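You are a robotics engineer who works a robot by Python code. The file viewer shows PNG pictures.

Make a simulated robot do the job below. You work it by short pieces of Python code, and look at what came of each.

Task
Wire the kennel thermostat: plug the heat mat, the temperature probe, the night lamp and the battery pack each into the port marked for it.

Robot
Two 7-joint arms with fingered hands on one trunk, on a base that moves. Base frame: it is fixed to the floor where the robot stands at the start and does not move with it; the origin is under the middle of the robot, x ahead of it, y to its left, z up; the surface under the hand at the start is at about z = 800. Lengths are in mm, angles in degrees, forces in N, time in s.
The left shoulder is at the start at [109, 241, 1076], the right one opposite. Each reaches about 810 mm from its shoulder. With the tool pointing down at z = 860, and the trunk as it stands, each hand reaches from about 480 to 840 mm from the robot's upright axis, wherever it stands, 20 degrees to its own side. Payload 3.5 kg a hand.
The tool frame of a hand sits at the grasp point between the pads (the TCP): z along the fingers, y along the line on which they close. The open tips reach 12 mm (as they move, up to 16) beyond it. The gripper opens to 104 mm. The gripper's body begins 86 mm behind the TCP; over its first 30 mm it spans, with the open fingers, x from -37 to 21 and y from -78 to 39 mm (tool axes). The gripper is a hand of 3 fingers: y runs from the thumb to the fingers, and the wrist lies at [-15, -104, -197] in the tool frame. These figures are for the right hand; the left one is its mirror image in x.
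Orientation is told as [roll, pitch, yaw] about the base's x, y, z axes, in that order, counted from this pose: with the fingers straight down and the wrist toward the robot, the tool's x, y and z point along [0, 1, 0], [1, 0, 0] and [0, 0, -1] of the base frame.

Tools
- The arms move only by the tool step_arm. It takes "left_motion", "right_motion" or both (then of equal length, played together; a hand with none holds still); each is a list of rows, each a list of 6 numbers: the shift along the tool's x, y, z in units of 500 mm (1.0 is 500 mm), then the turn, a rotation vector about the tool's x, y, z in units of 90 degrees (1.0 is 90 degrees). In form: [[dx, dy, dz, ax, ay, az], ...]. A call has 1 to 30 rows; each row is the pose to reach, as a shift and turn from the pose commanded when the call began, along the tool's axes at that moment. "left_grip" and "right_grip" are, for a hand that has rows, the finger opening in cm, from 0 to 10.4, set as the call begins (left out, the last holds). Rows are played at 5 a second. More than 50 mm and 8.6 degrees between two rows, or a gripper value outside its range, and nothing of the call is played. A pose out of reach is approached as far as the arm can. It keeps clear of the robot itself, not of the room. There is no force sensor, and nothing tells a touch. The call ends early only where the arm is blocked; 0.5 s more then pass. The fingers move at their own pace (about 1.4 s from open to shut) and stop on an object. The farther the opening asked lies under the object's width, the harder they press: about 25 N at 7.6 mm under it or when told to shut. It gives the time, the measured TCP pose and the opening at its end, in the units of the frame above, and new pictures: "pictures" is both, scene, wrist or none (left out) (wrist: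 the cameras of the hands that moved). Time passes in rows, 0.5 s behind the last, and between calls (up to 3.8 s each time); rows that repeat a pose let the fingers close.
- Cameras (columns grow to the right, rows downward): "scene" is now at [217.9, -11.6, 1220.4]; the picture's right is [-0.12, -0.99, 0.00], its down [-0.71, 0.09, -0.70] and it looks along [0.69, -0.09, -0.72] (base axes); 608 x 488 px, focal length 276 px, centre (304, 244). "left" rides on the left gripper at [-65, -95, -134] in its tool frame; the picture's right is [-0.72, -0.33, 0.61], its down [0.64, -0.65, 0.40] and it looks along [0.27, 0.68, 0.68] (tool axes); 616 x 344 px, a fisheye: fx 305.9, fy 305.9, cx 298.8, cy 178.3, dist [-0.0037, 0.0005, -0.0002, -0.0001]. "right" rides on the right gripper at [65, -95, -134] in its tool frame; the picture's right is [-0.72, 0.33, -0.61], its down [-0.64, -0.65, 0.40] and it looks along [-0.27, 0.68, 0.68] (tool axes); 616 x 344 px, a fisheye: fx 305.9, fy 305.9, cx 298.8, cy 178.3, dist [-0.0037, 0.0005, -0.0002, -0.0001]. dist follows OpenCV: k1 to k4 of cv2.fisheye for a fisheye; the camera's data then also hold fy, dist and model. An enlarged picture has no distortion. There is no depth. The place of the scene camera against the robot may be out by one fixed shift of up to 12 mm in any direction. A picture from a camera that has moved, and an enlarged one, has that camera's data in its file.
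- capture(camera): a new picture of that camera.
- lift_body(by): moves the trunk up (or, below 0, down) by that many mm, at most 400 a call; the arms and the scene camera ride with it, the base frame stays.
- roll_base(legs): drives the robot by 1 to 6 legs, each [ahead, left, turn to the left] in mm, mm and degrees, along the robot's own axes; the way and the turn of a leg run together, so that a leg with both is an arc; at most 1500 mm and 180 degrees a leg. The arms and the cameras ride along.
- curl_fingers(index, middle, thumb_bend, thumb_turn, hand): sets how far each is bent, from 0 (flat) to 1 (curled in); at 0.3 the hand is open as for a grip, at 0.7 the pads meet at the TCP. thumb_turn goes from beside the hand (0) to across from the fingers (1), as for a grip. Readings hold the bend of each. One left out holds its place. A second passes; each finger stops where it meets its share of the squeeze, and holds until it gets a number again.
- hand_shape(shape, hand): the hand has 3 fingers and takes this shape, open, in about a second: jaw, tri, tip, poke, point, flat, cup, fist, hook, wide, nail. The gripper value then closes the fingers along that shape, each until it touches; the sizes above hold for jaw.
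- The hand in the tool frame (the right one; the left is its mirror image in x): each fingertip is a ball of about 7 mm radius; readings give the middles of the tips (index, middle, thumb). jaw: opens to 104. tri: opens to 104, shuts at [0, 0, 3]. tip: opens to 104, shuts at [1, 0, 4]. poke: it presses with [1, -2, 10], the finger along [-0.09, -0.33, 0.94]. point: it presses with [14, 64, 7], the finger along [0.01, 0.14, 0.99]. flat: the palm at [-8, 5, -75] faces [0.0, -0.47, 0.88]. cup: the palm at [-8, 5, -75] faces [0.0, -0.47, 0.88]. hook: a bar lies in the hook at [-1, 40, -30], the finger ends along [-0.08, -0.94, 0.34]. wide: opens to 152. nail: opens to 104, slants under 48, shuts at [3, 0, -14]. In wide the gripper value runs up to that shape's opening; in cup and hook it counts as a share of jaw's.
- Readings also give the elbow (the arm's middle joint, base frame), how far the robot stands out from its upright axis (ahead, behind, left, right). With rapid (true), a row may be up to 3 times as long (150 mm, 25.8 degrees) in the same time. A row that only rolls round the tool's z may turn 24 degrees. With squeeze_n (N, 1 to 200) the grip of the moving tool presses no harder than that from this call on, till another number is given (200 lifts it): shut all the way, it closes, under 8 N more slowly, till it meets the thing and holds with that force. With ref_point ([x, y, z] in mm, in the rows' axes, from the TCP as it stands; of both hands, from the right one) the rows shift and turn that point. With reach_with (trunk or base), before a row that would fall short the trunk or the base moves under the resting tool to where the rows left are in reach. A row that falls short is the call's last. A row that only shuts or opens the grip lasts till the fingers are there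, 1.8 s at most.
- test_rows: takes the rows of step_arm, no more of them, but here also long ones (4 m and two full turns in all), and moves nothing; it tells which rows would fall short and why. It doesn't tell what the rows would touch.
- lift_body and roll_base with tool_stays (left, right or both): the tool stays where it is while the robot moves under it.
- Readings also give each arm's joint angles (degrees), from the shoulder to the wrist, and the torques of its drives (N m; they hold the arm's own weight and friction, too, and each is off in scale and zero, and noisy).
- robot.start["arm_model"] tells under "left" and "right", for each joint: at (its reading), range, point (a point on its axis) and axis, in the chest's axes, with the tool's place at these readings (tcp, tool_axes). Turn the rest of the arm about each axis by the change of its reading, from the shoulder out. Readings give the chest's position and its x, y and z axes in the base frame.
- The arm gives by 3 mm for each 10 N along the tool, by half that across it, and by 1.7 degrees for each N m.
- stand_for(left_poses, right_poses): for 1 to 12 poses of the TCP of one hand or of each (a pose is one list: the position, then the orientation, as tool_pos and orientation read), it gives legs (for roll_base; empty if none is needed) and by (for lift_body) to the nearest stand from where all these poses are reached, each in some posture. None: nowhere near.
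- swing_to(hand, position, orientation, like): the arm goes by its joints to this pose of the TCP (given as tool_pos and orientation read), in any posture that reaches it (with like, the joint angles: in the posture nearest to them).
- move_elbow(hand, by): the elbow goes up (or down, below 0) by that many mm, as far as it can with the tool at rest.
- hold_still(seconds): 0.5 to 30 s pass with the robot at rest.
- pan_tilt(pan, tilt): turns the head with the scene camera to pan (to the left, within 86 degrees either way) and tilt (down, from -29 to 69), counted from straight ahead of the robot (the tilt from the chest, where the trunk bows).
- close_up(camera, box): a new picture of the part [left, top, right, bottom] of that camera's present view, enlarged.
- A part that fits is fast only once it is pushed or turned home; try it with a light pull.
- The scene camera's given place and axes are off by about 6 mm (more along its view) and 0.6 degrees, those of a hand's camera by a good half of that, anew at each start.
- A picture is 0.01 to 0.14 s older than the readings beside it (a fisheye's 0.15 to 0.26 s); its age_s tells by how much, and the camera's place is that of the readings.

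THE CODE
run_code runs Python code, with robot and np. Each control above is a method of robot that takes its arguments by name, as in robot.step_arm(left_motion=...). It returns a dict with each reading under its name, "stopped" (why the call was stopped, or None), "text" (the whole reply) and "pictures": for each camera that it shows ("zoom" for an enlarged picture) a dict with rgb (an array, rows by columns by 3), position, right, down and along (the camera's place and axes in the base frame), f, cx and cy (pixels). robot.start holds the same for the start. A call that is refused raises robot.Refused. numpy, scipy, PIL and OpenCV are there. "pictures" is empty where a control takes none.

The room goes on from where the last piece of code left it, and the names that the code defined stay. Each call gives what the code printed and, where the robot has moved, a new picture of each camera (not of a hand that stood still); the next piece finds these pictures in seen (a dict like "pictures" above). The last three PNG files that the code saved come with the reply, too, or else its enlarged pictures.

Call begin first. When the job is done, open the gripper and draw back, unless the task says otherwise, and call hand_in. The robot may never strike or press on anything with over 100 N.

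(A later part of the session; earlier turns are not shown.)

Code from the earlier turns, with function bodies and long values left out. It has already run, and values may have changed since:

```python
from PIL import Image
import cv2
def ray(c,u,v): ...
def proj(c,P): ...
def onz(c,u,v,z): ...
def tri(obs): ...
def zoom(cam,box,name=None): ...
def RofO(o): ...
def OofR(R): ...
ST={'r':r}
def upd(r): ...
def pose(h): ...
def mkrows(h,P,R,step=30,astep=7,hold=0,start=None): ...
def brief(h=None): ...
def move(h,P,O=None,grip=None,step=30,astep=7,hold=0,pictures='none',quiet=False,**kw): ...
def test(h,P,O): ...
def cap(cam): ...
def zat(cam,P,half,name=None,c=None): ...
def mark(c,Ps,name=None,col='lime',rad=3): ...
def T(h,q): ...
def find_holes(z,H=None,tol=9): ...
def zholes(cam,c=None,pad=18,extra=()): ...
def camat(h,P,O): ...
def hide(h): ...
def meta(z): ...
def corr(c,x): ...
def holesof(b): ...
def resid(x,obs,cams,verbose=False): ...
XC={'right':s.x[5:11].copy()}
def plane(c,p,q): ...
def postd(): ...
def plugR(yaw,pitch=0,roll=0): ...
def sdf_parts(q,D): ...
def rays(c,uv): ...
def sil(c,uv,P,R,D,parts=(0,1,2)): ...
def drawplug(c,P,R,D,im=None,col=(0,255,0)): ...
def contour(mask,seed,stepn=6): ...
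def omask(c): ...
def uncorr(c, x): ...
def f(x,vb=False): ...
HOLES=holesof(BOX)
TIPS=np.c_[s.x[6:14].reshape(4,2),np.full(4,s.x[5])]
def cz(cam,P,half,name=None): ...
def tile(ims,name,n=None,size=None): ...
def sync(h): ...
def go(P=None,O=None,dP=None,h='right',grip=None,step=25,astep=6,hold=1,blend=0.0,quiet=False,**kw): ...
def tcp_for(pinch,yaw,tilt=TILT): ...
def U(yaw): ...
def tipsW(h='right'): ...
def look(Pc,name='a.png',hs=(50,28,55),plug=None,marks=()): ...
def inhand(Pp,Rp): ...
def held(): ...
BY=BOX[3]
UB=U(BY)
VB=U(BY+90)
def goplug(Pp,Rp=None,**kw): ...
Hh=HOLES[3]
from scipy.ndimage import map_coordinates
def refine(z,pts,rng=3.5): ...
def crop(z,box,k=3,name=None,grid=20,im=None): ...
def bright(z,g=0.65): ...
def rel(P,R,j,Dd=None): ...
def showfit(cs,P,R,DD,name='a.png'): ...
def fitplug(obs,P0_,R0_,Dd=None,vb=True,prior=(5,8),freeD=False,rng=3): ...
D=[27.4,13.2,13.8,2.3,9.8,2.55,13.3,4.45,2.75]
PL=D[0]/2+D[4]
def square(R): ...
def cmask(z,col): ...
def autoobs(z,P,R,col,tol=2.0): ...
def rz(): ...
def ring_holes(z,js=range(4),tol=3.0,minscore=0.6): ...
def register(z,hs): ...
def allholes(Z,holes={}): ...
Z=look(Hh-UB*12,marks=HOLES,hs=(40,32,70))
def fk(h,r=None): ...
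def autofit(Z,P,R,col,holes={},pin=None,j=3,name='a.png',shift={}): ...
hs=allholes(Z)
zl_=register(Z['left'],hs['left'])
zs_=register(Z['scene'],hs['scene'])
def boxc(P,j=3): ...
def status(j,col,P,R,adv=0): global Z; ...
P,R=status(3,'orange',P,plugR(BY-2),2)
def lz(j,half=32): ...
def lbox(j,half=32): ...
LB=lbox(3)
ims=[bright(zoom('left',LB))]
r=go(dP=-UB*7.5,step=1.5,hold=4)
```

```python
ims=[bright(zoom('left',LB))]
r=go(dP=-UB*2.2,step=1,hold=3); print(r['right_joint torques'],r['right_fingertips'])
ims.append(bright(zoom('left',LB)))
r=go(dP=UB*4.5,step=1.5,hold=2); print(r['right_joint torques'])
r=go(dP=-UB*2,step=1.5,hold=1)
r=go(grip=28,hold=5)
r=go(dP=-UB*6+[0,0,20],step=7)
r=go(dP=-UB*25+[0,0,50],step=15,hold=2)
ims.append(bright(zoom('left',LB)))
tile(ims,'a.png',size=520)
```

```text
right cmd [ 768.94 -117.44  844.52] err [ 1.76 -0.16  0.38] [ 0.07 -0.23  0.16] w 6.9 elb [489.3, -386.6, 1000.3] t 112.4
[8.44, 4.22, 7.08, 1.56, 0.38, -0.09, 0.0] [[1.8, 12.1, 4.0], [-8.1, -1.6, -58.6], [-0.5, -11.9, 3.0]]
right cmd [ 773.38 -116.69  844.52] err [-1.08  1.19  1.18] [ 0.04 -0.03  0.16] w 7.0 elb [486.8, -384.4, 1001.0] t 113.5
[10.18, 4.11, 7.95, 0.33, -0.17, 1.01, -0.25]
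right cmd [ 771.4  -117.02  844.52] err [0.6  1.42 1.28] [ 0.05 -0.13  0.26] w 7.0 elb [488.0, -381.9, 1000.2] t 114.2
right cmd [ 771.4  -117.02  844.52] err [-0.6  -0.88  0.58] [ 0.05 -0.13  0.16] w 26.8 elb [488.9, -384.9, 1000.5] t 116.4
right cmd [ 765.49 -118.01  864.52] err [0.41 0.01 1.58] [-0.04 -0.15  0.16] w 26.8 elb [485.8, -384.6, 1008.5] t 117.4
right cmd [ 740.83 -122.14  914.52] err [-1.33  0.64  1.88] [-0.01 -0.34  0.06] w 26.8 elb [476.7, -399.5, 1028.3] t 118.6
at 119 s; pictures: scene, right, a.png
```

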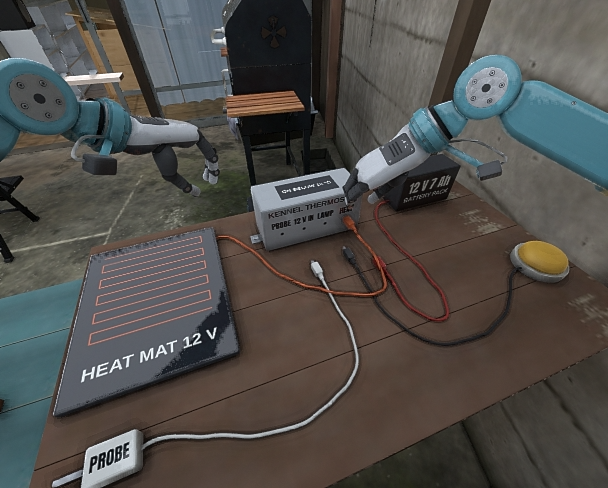

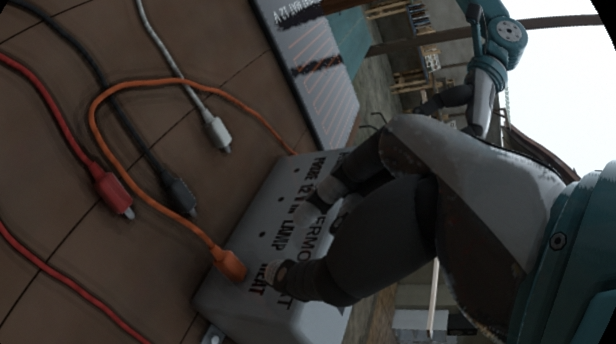

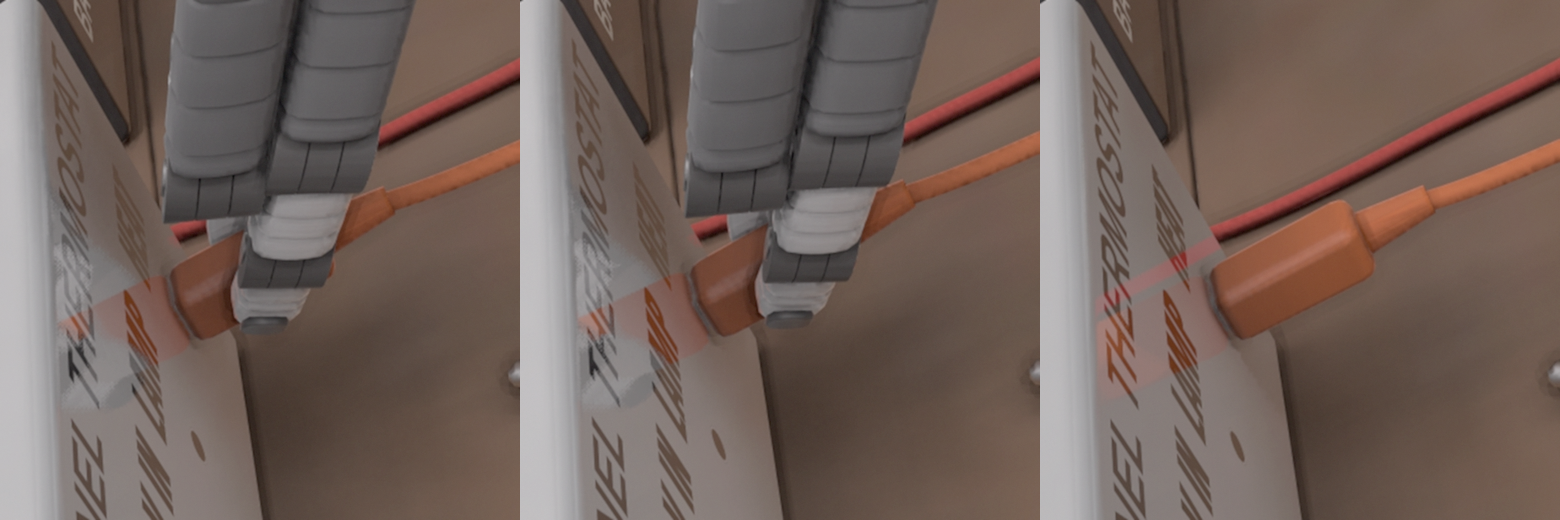

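```python
_cm=cmask
def cmask(z,col):
    f=cv2.GaussianBlur(z['rgb'],(0,0),0.8).astype(float)+1; R_,G,B=f[...,0],f[...,1],f[...,2]
    if col=='orange': return (R_>1.62*G)&(R_>2.2*B)|((R_-G>38)&(R_>1.45*G))
    if col=='red': return (R_>1.9*G)|((R_-G>45)&(R_>1.5*G))
    if col=='white': return (B>0.82*R_)&(G>62)
    if col=='black': return (B>0.92*R_)&(G<90)
WC=np.r_[TIPS[1,:2],807]-21*U(10)
go([700,-40,890],[-25,0,100],step=20,hold=2,blend=0.3)
Z=look(WC+15*UB+[0,0,10],marks=HOLES,hs=(70,40,80),plug=(WC,plugR(10)))
```

```text
right cmd [700. -40. 890.] err [0.3 2.1 1.5] [ 0.02 -0.1  -0.2 ] w 26.8 elb [499.3, -378.3, 1013.5] t 120.3
at 120 s; pictures: scene, right, a.png, b.png, c.png
```

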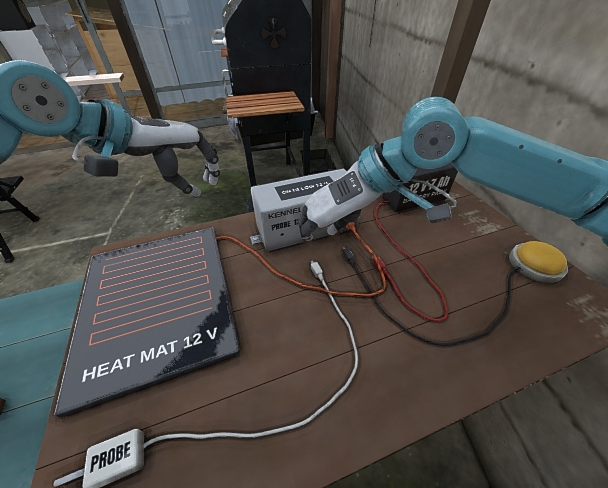

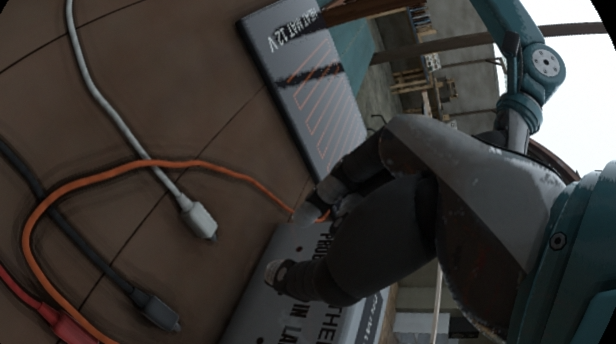

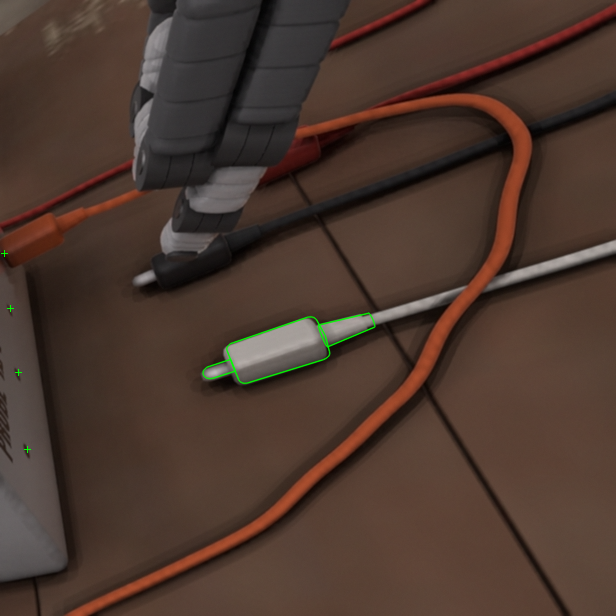

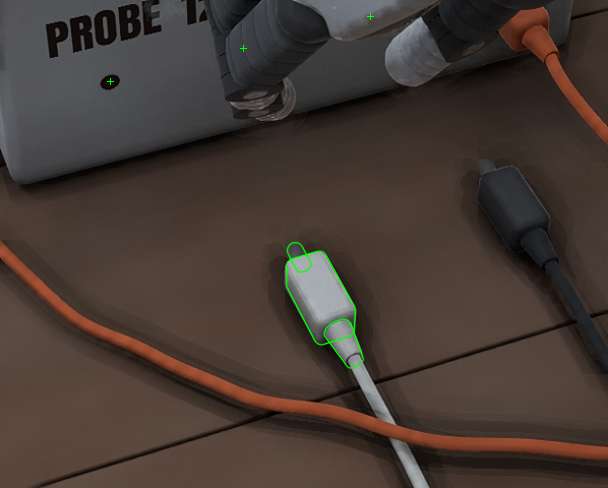

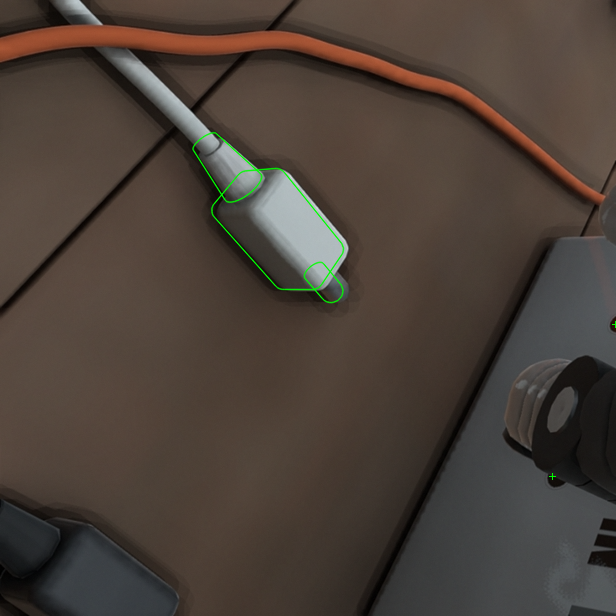

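```python
P,R=autofit(Z,WC,plugR(10),'white',j=0,name='d.png'); print(P)
PC=np.r_[P[:2],807]; PY=np.degrees(np.arctan2(R[1,0],R[0,0])); print(PC,PY)
Pg,O=tcp_for(PC-3*U(PY)+[0,0,1.2],PY)
go(Pg+[0,0,40],O,grip=28,blend=0.3,step=15)
go(Pg+[0,0,15],O,step=8,blend=0.3,hold=2)
go(Pg,O,step=4,hold=2)
print(np.array(tipsW()))
Z=look(PC+[0,0,3],plug=(PC,plugR(PY)),marks=tipsW())
```

```text
{'left': {0: [26.2, 450.7, 0.7], 1: [16.9, 374.1, 0.5]}, 'scene': {0: [109.6, 81.8, 1.0]}, 'right': {}}
right shifted (np.float64(-1.0), np.float64(0.0))
sd [0.21 0.22 0.31 0.93 0.3  0.19] rms 1.1473859020412494
sd [0.2  0.21 0.3  0.93 0.31 0.19] rms 0.7402630385611592
sd [0.21 0.21 0.3  0.91 0.31 0.19] rms 0.5698617712693974
tip vs hole: along -60.02 left -40.13 up -32.16 | yaw err 1.9 pitch up -0.1 roll 3.2
[689.3  -30.74 807.34]
[689.3  -30.74 807.  ] 11.356709006345774
right cmd [684.71 -31.66 851.83] err [0.69 1.56 1.17] [ 0.12 -0.08 -0.06] w 26.8 elb [487.7, -379.1, 993.2] t 121.3
right cmd [684.71 -31.66 826.83] err [1.29 0.26 0.37] [ 0.12 -0.08 -0.06] w 26.8 elb [483.7, -381.9, 987.9] t 122.6
right cmd [684.71 -31.66 811.83] err [-0.21 -1.44  0.57] [ 0.14 -0.18 -0.06] w 26.8 elb [479.6, -385.3, 983.0] t 123.9
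[[682.34 -12.11 807.96]
 [673.   -39.25 859.35]
 [690.04 -54.63 808.84]]
at 124 s; pictures: scene, right, a.png, b.png, c.png
```

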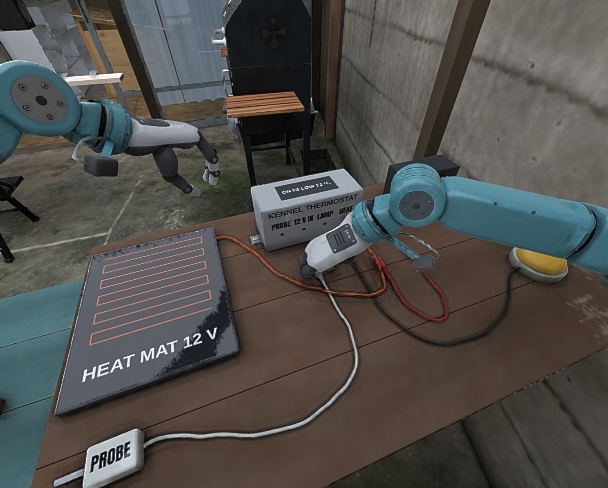

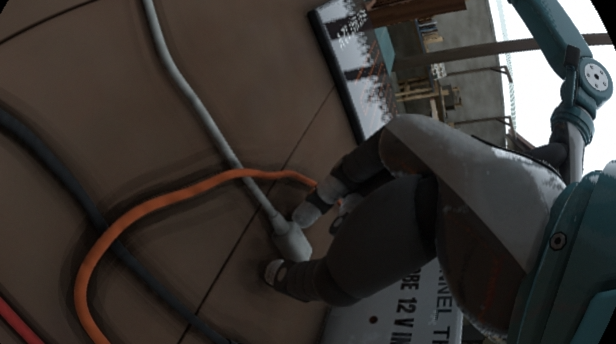

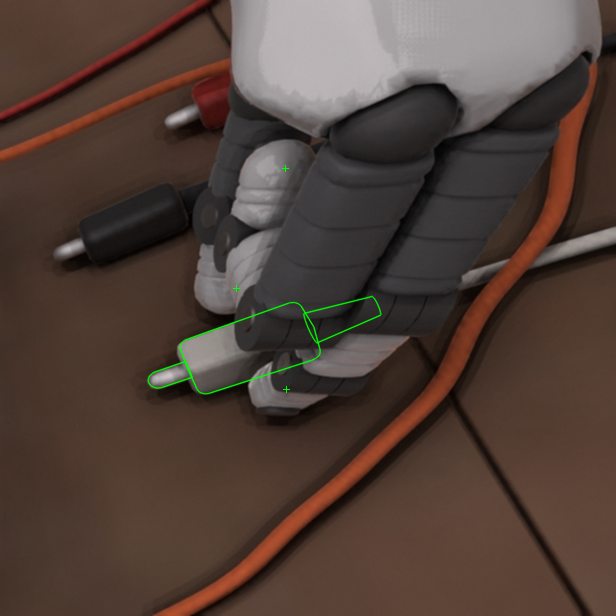

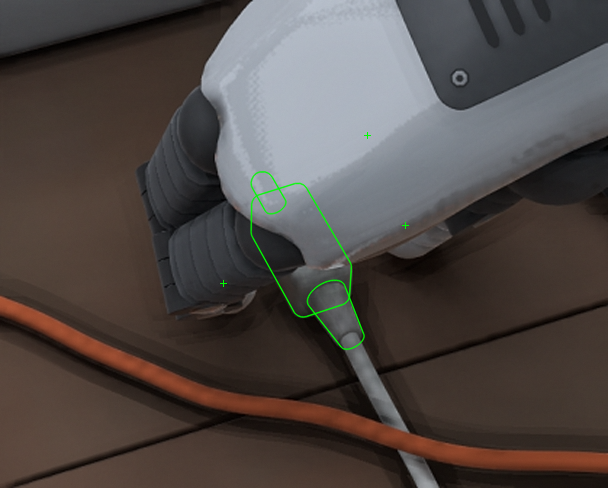

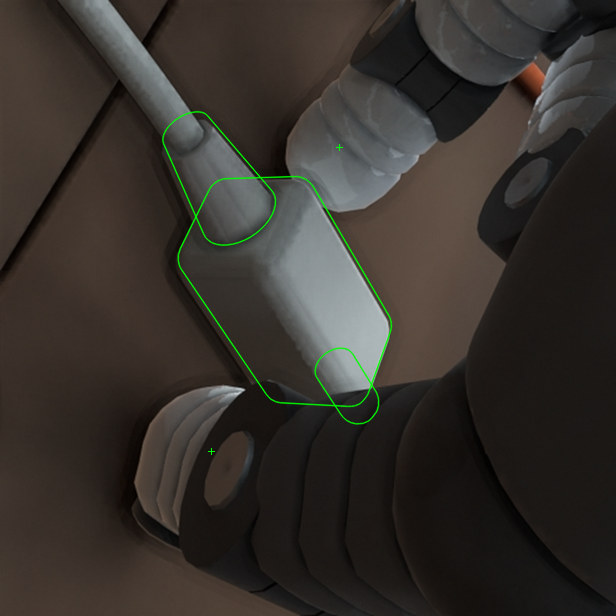

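```python
go(dP=VB*1.2+[0,0,0.3],grip=19,hold=2,squeeze_n=12)
r=go(grip=0,hold=6); print(r['right_fingertips'],r['right_bend'])
IH=inhand(PC,plugR(PY))
go(dP=[0,0,12],step=4)
go(dP=[0,0,22],step=8,hold=1)
Hh=HOLES[0]
if 5<ST['r']['right_grip_width']<12:
    goplug(Hh-UB*(PL+24),plugR(BY),step=8,hold=6)
Z=look(Hh-UB*27,marks=HOLES,hs=(55,36,70),plug=held())
```

```text
right cmd [684.51 -30.48 812.13] err [-0.81 -1.52  0.07] [ 0.12 -0.08 -0.06] w 18.2 elb [482.4, -380.6, 984.3] t 125.0
right cmd [684.51 -30.48 812.13] err [-0.41 -1.92  2.07] [ 0.12 -0.08 -0.06] w 12.9 elb [482.4, -380.6, 984.3] t 126.5
[[0.4, 11.5, 3.4], [-8.0, -2.4, -57.7], [-0.3, -13.0, 1.9]] [0.67, 1.0, 0.65, 1.0]
right cmd [684.51 -30.48 824.13] err [-0.51 -1.62  1.37] [ 0.12 -0.08 -0.06] w 12.8 elb [485.3, -379.1, 988.3] t 127.6
right cmd [684.51 -30.48 846.13] err [-1.11 -2.22 -0.53] [ 0.12 -0.08 -0.06] w 12.8 elb [486.9, -383.1, 993.7] t 128.9
at 129 s; pictures: scene, right, a.png, b.png, c.png
```

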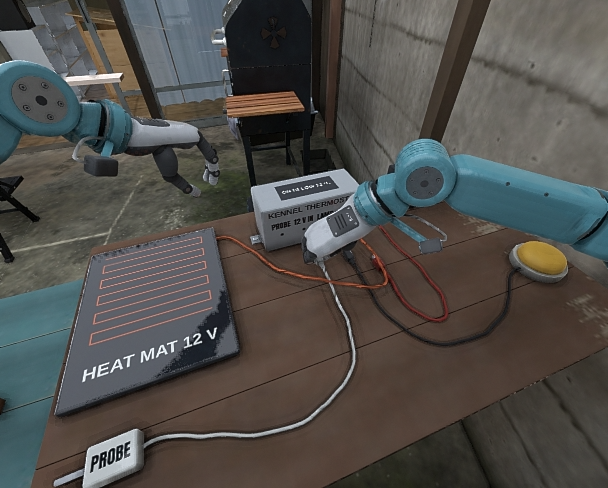

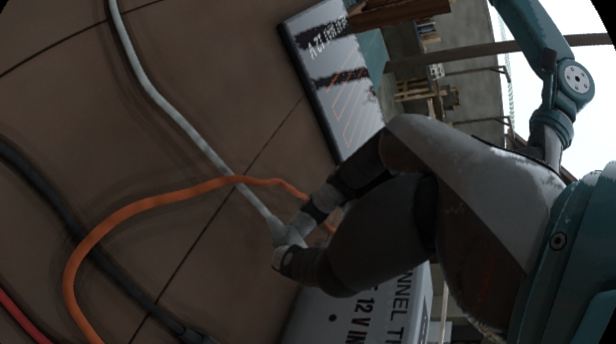

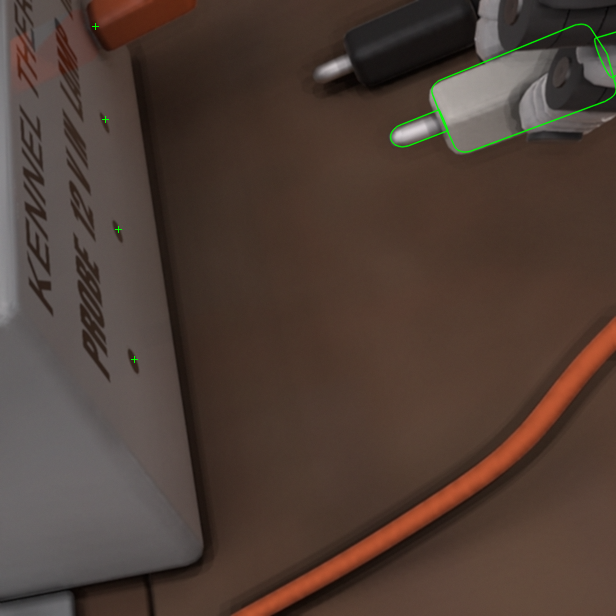

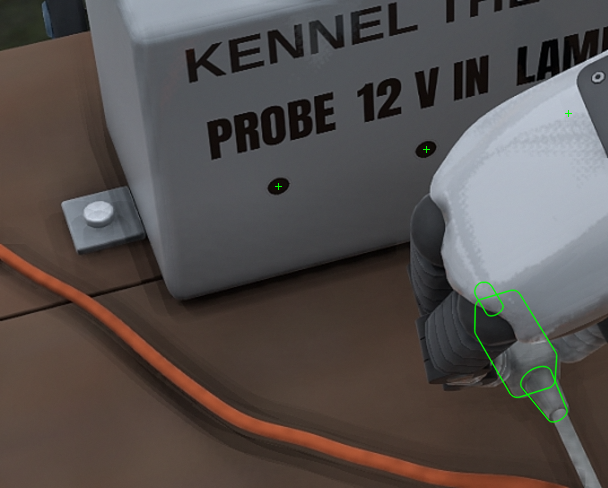

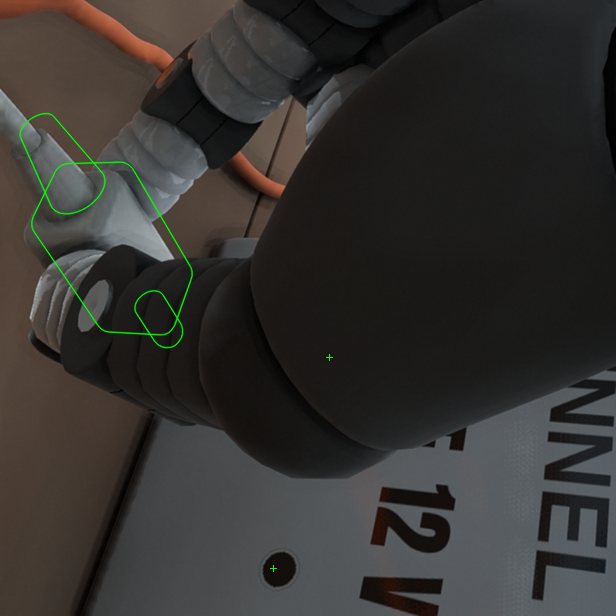

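```python
goplug(Hh-UB*(PL+20),plugR(BY),step=8,hold=6)
print(ST['r']['right_fingertips'])
Z=look(Hh-UB*30,marks=HOLES,hs=(55,36,70))
hs=allholes(Z)
def crops(Z,P,R,sz=(330,260,170)):
    for k,nm,s_,kk in zip(('left','right','scene'),('a.png','b.png','c.png'),sz,(3,4,5)):
        z=Z[k]; q=P+R[:,0]*(0 if k=='left' else -10); u,v=proj(z,q); w=s_//2; h=int(w*(0.7 if k=='left' else 1))
        H,W=z['rgb'].shape[:2]; u=int(np.clip(u,w,W-w)); v=int(np.clip(v,h,H-h))
        crop(z,(u-w,v-h,u+w,v+h),kk,nm,im=bright(z,0.75))
crops(Z,*held(),sz=(400,240,170))
```

```text
right cmd [717.23  16.61 844.58] err [-2.33 -1.11  0.52] [0.2  0.03 0.3 ] w 13.0 elb [522.1, -336.6, 983.7] t 131.8
[[0.4, 11.5, 3.4], [-8.0, -2.4, -57.7], [0.6, -12.8, 1.7]]
{'left': {0: [117.6, 365.6, 0.8], 1: [102.2, 237.8, 0.7], 2: [89.3, 131.0, 0.5]}, 'scene': {}, 'right': {}}
at 132 s; pictures: scene, right, a.png, b.png, c.png
```

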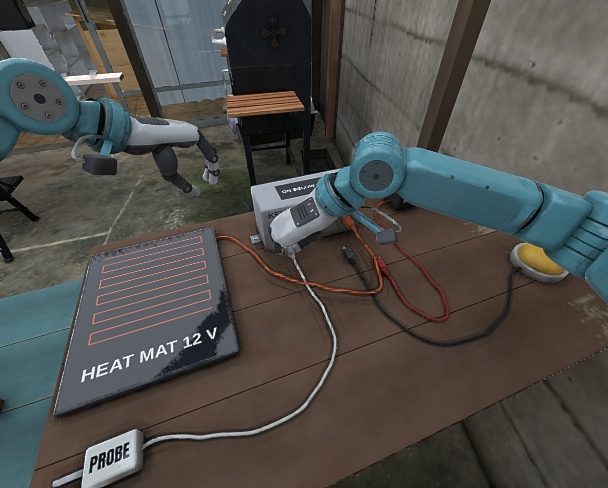

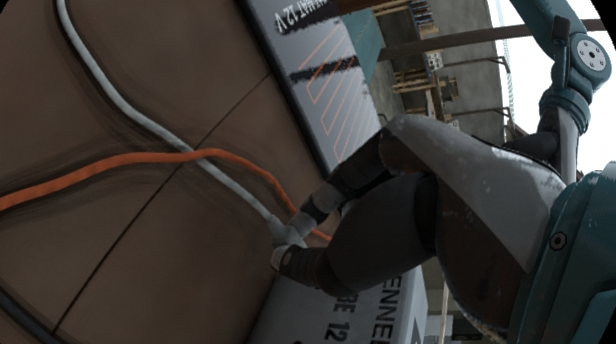

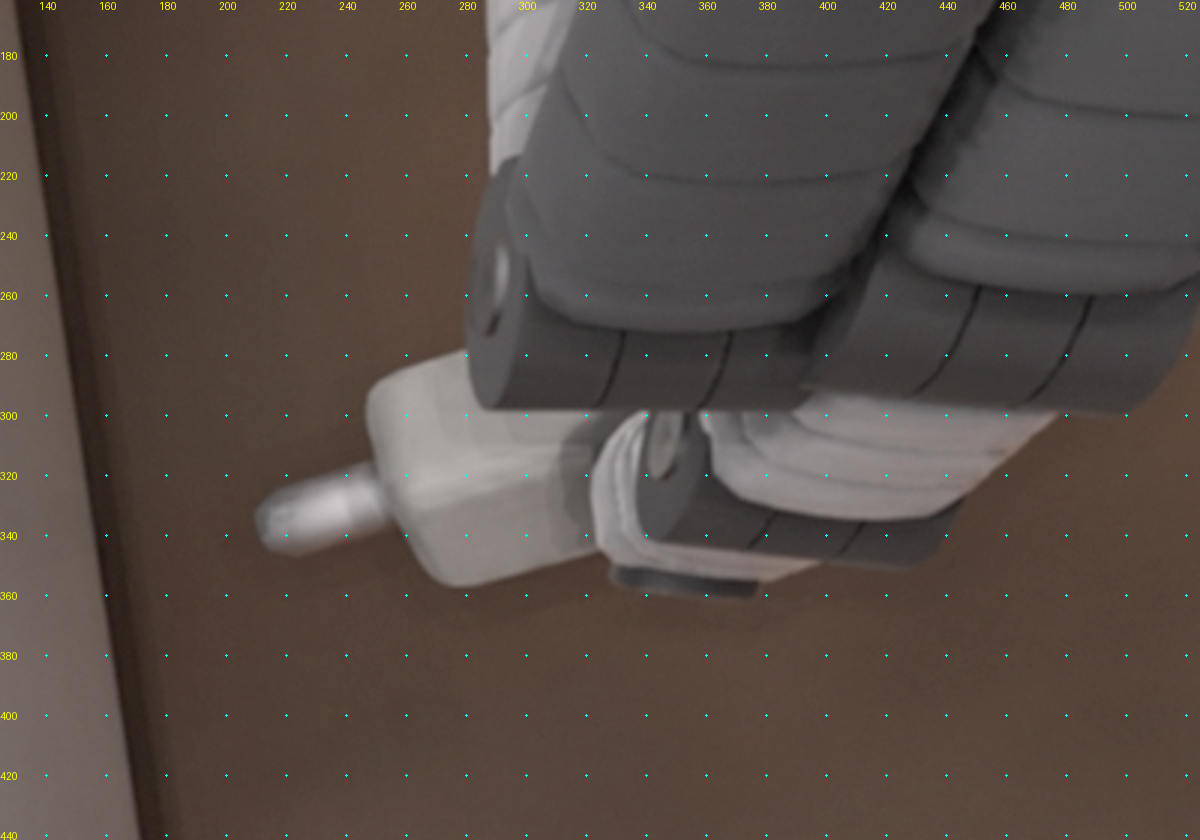

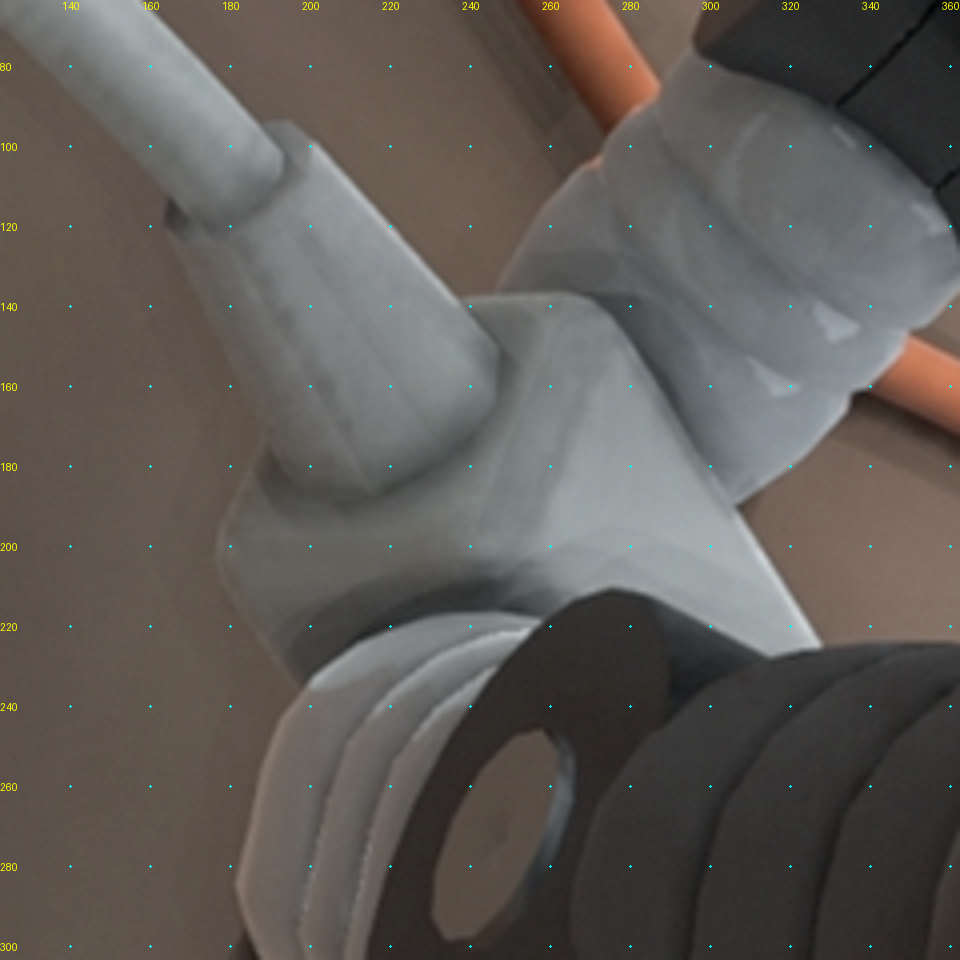

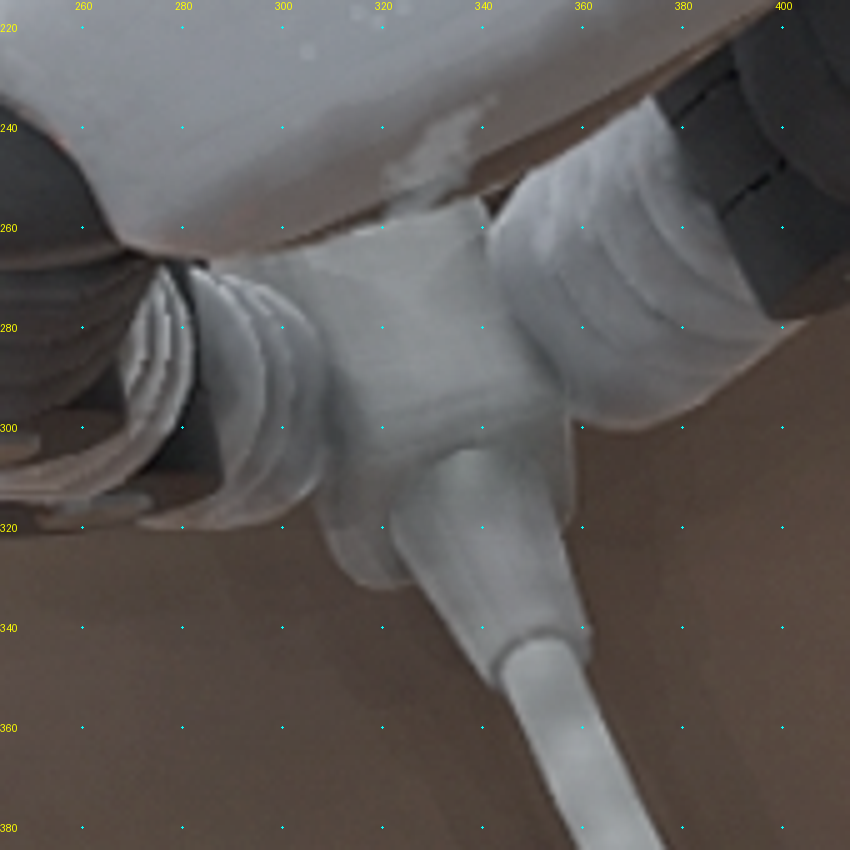

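```python
def conv(za,zb,uv): return ((uv[0]+.5-za['cx'])/za['f']*zb['f']+zb['cx']-.5,(uv[1]+.5-za['cy'])/za['f']*zb['f']+zb['cy']-.5)
def moreholes(cam,z,js,minscore=0.55):
    out={}; c=corr(cap(cam),XC[cam]); H,W=c['rgb'].shape[:2]; ims=[]
    for j in js:
        u,v=proj(c,HOLES[j])
        if not(8<u<W-8 and 8<v<H-8): continue
        z2=cz(cam,HOLES[j],45); h=ring_holes(z2,[j],tol=4,minscore=minscore)
        if j in h: out[j]=conv(z2,z,h[j])+(h[j][2],)
    return out
print(moreholes('right',Z['right'],[0,1,2]),[proj(Z['right'],h) for h in HOLES])
print(moreholes('scene',Z['scene'],[0,1,2]))
tile([mark(Z['scene'],HOLES),mark(Z['right'],HOLES)],'a.png')
print(meta(Z['scene']),meta(zs_))
```

```text
{} [array([373.17, 388.78]), array([283.46, 676.34]), array([ 153.07, 1094.31]), array([ -53.79, 1757.39])]
{}
{'position': array([ 361.24,   54.6 , 1210.53]), 'right': array([-0.19, -0.98, -0.  ]), 'down': array([-0.69,  0.13, -0.71]), 'along': array([ 0.7 , -0.13, -0.7 ]), 'f': 1869.0, 'cx': 419.2, 'cy': 244.0, 'age_s': 0.034} {'position': array([ 359.85,   54.37, 1210.95]), 'right': array([-0.19, -0.98, -0.  ]), 'down': array([-0.69,  0.13, -0.71]), 'along': array([ 0.7 , -0.13, -0.7 ]), 'f': 2102.6, 'cx': -31.5, 'cy': 411.8, 'age_s': 0.017}
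at 132 s; pictures: a.png
```

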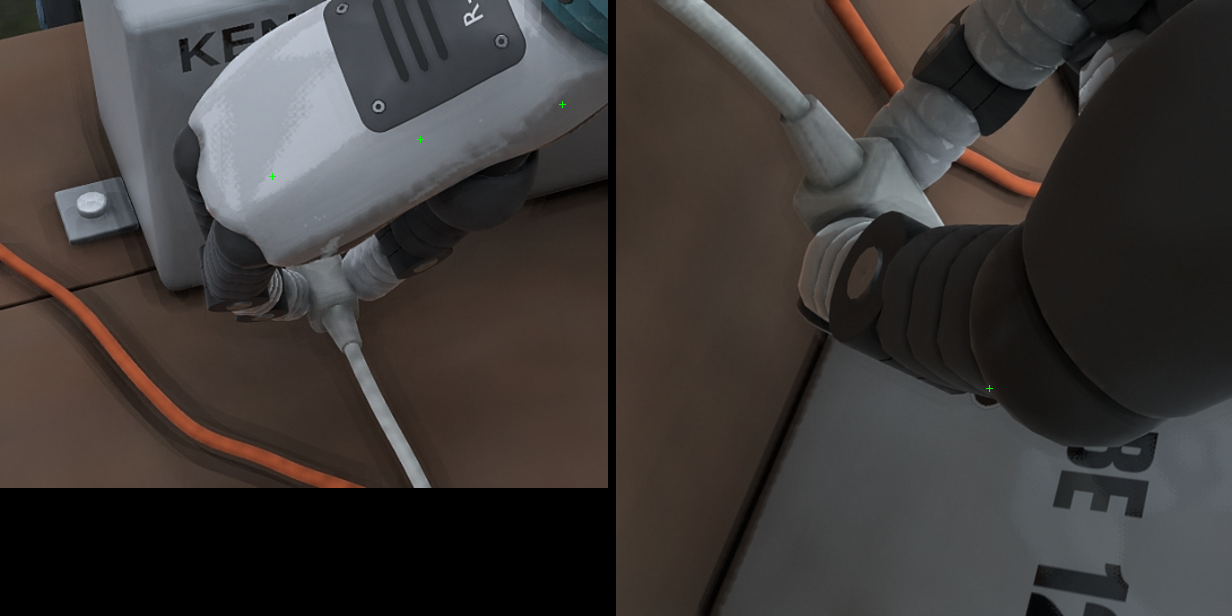

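```python
print(ring_holes(Z['right'],[0],minscore=0.15))
crop(Z['right'],(330,350,420,430),6,'b.png',im=bright(Z['right']),grid=10)
obs=[dict(z=Z['left'],body=[(276,279),(262,284),(251,289),(247,297),(249,310),(264,347),(271,355),(279,357),(295,353),(318,346)],pin=[(244,316.5),(230,321),(217,325),(210,332),(212,342),(222,346.5),(235,343),(250,339)],holes=hs['left']),
dict(z=Z['right'],boot=[(205,102),(219,117),(234,134),(170,131),(179,149),(187,167)],body=[(244,137),(258,136),(270,138),(281,151),(293,170),(308,192),(318,208),(326,221),(183,186),(177,200),(181,213),(193,229)],holes={0:(374,390.5)}),
dict(z=Z['scene'],body=[(357,302),(358,315),(309,322),(314,330),(321,332),(340,257)],boot=[(330,335),(340,349),(357,325),(361,339)],holes={0:(271,176.3)})]
P,R,DD,cs=fitplug(obs,*held()); rel(P,R,0); showfit(cs,P,R,DD); print(P-held()[0])
```

```text
{0: (np.float64(376.3199123457621), np.float64(390.13918761852926), 0.29)}
  0 body [ 0.19  0.1  -0.    0.08  0.26  0.2  -0.06 -0.03  0.06  0.06]
  0 pin [ 0.12  0.04  0.02 -0.02 -0.    0.17  0.11  0.17]
  0 hole 0 [-0.11  0.1 ]
  0 hole 1 [-0.05  0.04]
  0 hole 2 [ 0.02 -0.08]
  1 body [ 0.32  0.23  0.06 -0.02 -0.14 -0.02 -0.   -0.04 -0.27  0.    0.06 -0.22]
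  1 boot [0.14 0.09 0.05 0.13 0.11 0.1 ]
  1 hole 0 [-0.   -0.14]
  2 body [ 0.31  0.28  0.23  0.01 -0.03  0.4 ]
  2 boot [0.16 0.24 0.07 0.15]
  2 hole 0 [0.18 0.02]
sd [0.14 0.14 0.16 1.75 0.5  0.33] rms 0.6553761474079379
tip vs hole: along -20.72 left -0.32 up -0.50 | yaw err 0.4 pitch up 1.5 roll -0.8
[-0.62 -0.59 -1.12]
at 132 s; pictures: b.png, a.png
```

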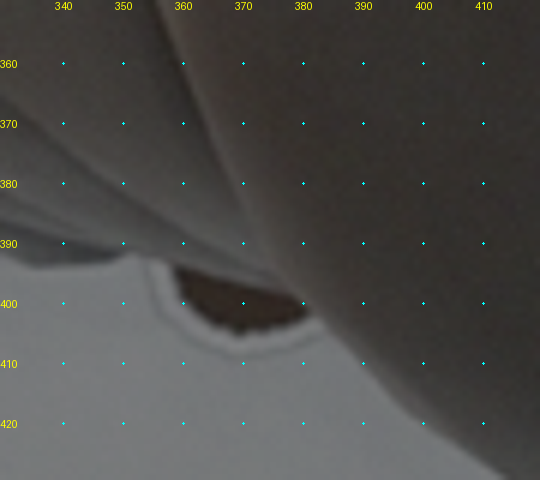

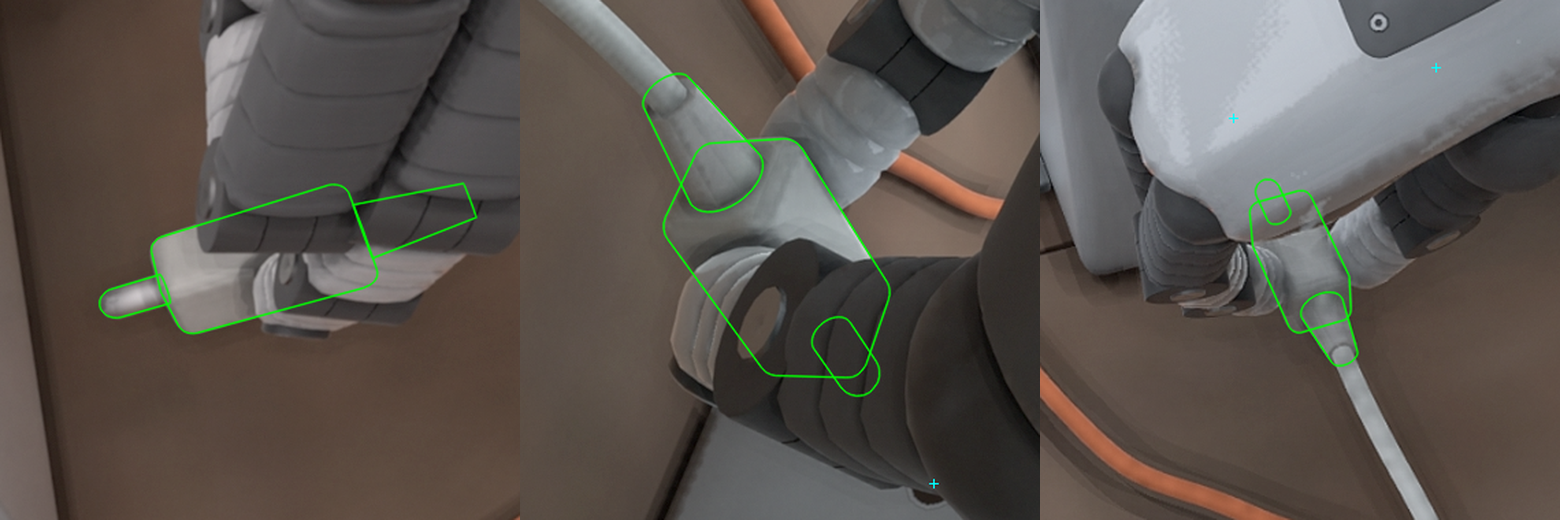

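```python
def lift3d(obs,cs,P,R):
    out={}
    for k,o,c in zip(('left','right','scene'),obs,cs):
        out[k]={}
        for j,part in enumerate(('body','pin','boot')):
            uv=o['r'+part]
            if uv is None: continue
            oo,d=rays(c,uv); oo=R.T@(oo-P); d=d@R; ts=-(d@oo)[:,None]+np.arange(-36,36,0.2)[None]
            q=oo+ts[...,None]*d[:,None,:]; s_=sdf_parts(q,D)[j]; out[k][part]=q[np.arange(len(uv)),s_.argmin(1)]
    return out
def tmatch(z0,uv0,z1,uv1,half=40,srch=14):
    # where the patch round uv0 of z0 lies in z1 near uv1 (same scale assumed)
    a=z0['rgb'][int(uv0[1])-half:int(uv0[1])+half,int(uv0[0])-half:int(uv0[0])+half]
    x,y=int(uv1[0]),int(uv1[1]); b=z1['rgb'][y-half-srch:y+half+srch,x-half-srch:x+half+srch]
    m=cv2.matchTemplate(b,a,cv2.TM_CCOEFF_NORMED); k=np.unravel_index(m.argmax(),m.shape)
    return np.array([x+k[1]-srch+uv0[0]-int(uv0[0]),y+k[0]-srch+uv0[1]-int(uv0[1])]),m.max()
def track(Z,M,P,R,j,ref=None,holes={},usepin=False,name='a.png'):
    hs=allholes(Z,holes); ZZ={k:register(Z[k],hs[k]) for k in Z}; ks=('left','right','scene')
    for k in ks:
        pts=np.vstack([M[k][p] for p in M[k] if p!='pin'])@R.T+P; uv=np.array([proj(ZZ[k],q) for q in pts])-0.5
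        if not hs[k]:
            f=cv2.GaussianBlur(cv2.cvtColor(Z[k]['rgb'],cv2.COLOR_RGB2LAB).astype(np.float32),(0,0),1.0)
            mag=np.sqrt((cv2.Sobel(f,cv2.CV_32F,1,0)**2+cv2.Sobel(f,cv2.CV_32F,0,1)**2).sum(-1))**0.5
            n=20 if k=='right' else 4; t=np.arange(-n,n+1); du,dv=np.meshgrid(t,t)
            S=map_coordinates(mag,[dv[...,None]+uv[:,1],du[...,None]+uv[:,0]],order=1).mean(-1); kk=np.unravel_index(S.argmax(),S.shape)
            if k=='right':
                sc=Z[k]['f']/((P-Z[k]['position'])@Z[k]['along']); ZZ[k]=corr(ZZ[k],np.r_[-du[kk]/sc,-dv[kk]/sc,0,0,0,0])
            print(k,'shift px',du[kk],dv[kk])
    cs=[ZZ[k] for k in ks]
    for rng in (5,2.5):
        obs=[]
        for k,c in zip(ks,cs):
            o=dict(z=ZZ[k],holes=hs[k])
            for p in M[k]:
                if p!='pin': o[p]=np.array([proj(c,q) for q in M[k][p]@R.T+P])-0.5
            obs.append(o)
        P,R,DD,cs=fitplug(obs,P,R,vb=False,rng=rng,prior=(2,3))
    rel(P,R,j); showfit(cs,P,R,DD,name); return P,R
M=lift3d(obs,cs,P,R); IH=inhand(P,R)
goplug(Hh-UB*(PL+3),square(R),step=4,astep=2,hold=4)
Z=look(Hh-UB*15,marks=HOLES,hs=(50,36,70))
P,R=track(Z,M,*held(),0)
```

```text
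right cmd [734.79  20.07 845.8 ] err [-0.59 -0.87 -0.4 ] [ 0.04 -0.2   0.18] w 13.0 elb [533.0, -326.6, 985.3] t 134.0
{'left': {0: [185.8, 347.7, 0.8], 1: [167.4, 195.9, 0.7], 2: [152.1, 69.2, 0.6]}, 'scene': {2: [575.7, 137.6, 1.0]}, 'right': {}}
right shift px 10 4
sd [0.2  0.23 0.37 1.36 0.56 0.4 ] rms 0.5632553001057943
sd [0.19 0.23 0.36 1.46 0.55 0.38] rms 0.5133463842545491
tip vs hole: along -2.93 left -0.58 up -0.27 | yaw err -0.3 pitch up 0.4 roll 0.4
at 134 s; pictures: scene, right, b.png, c.png, a.png
```

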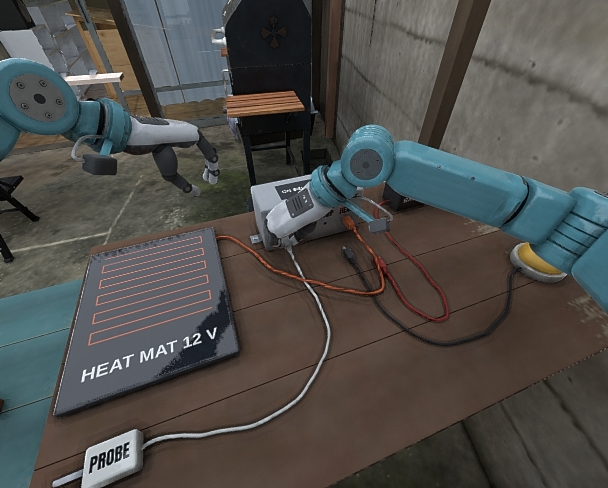

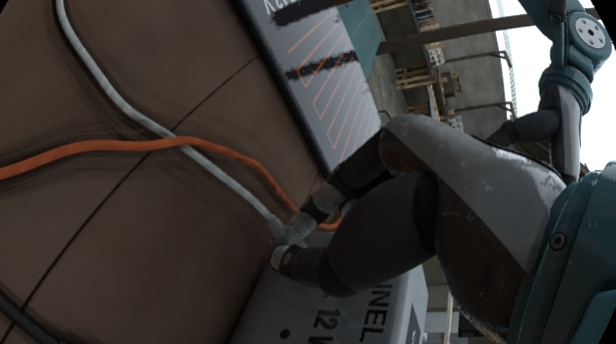

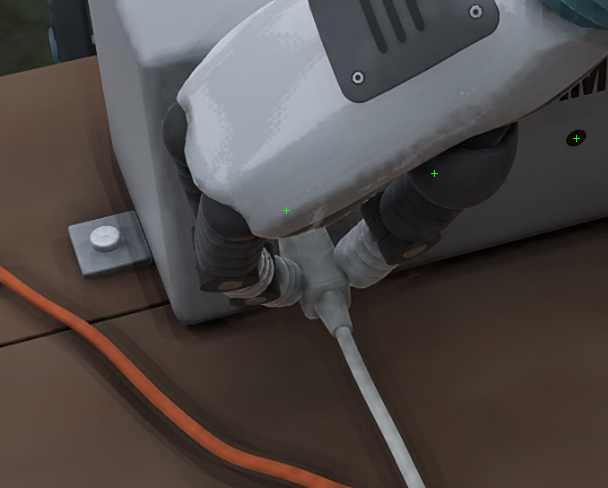

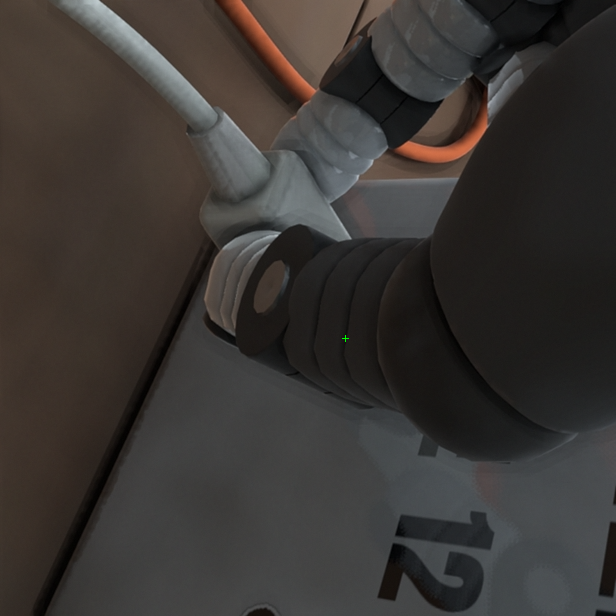

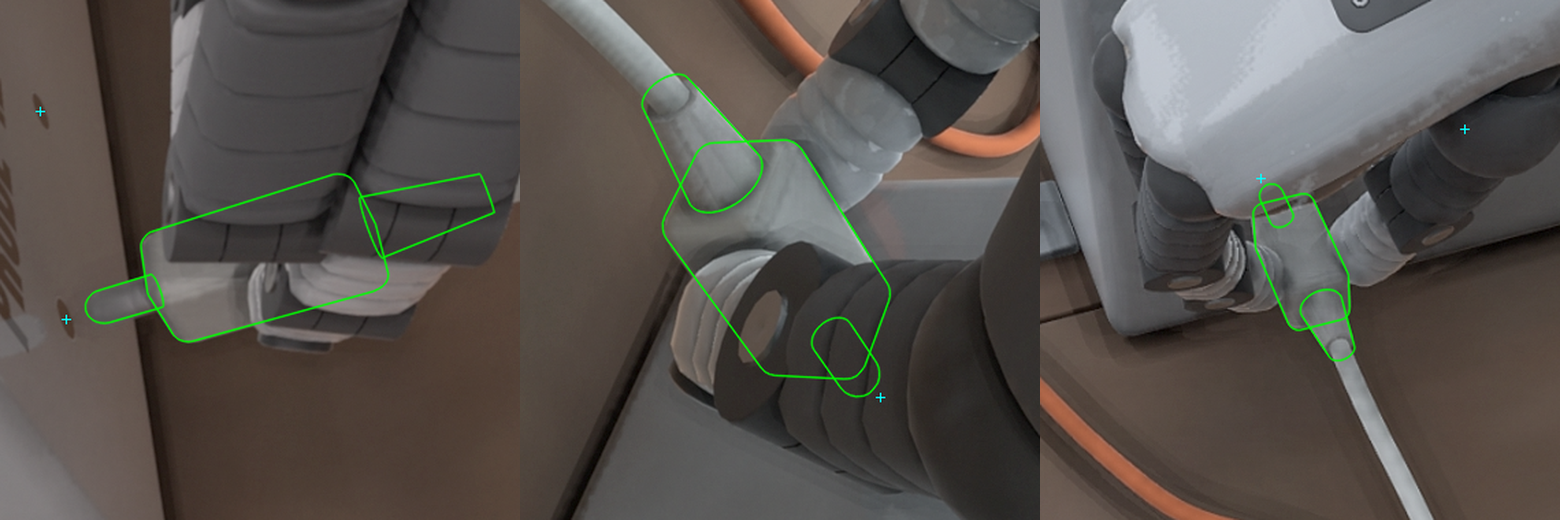

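```python
IH=inhand(P,R)
go(dP=VB*0.4+[0,0,0.1],hold=0)
r=go(dP=UB*8,step=1.5,hold=3); print(r['right_joint torques'],r['right_fingertips'])
Z=look(Hh-UB*15,marks=HOLES,hs=(50,36,70))
P,R=track(Z,M,held()[0]-1.7*UB,held()[1],0); print((P-held()[0])@UB)
```

```text
right cmd [734.72  20.46 845.9 ] err [-1.42 -0.26 -1.1 ] [ 0.04 -0.2   0.18] w 13.0 elb [531.1, -325.4, 985.0] t 134.7
right cmd [742.61  21.78 845.9 ] err [-3.01 -1.88  0.7 ] [-0.08 -0.12  0.28] w 12.8 elb [535.6, -319.3, 986.5] t 136.6
[11.45, 2.76, 8.12, 0.19, -0.69, 0.97, -0.26] [[0.4, 11.5, 3.4], [-8.0, -2.4, -57.7], [1.5, -13.0, 1.5]]
{'left': {1: [166.5, 191.9, 0.7], 2: [151.2, 64.9, 0.6]}, 'scene': {2: [575.2, 137.6, 1.0]}, 'right': {}}
right shift px 10 0
sd [0.31 0.24 0.42 1.98 0.68 0.5 ] rms 1.2876793388999144
sd [0.25 0.21 0.37 1.48 0.56 0.41] rms 0.7757391517013953
tip vs hole: along 3.22 left -0.69 up 0.57 | yaw err -2.9 pitch up 2.3 roll 3.4
-1.7992273198866786
at 137 s; pictures: scene, right, b.png, c.png, a.png
```

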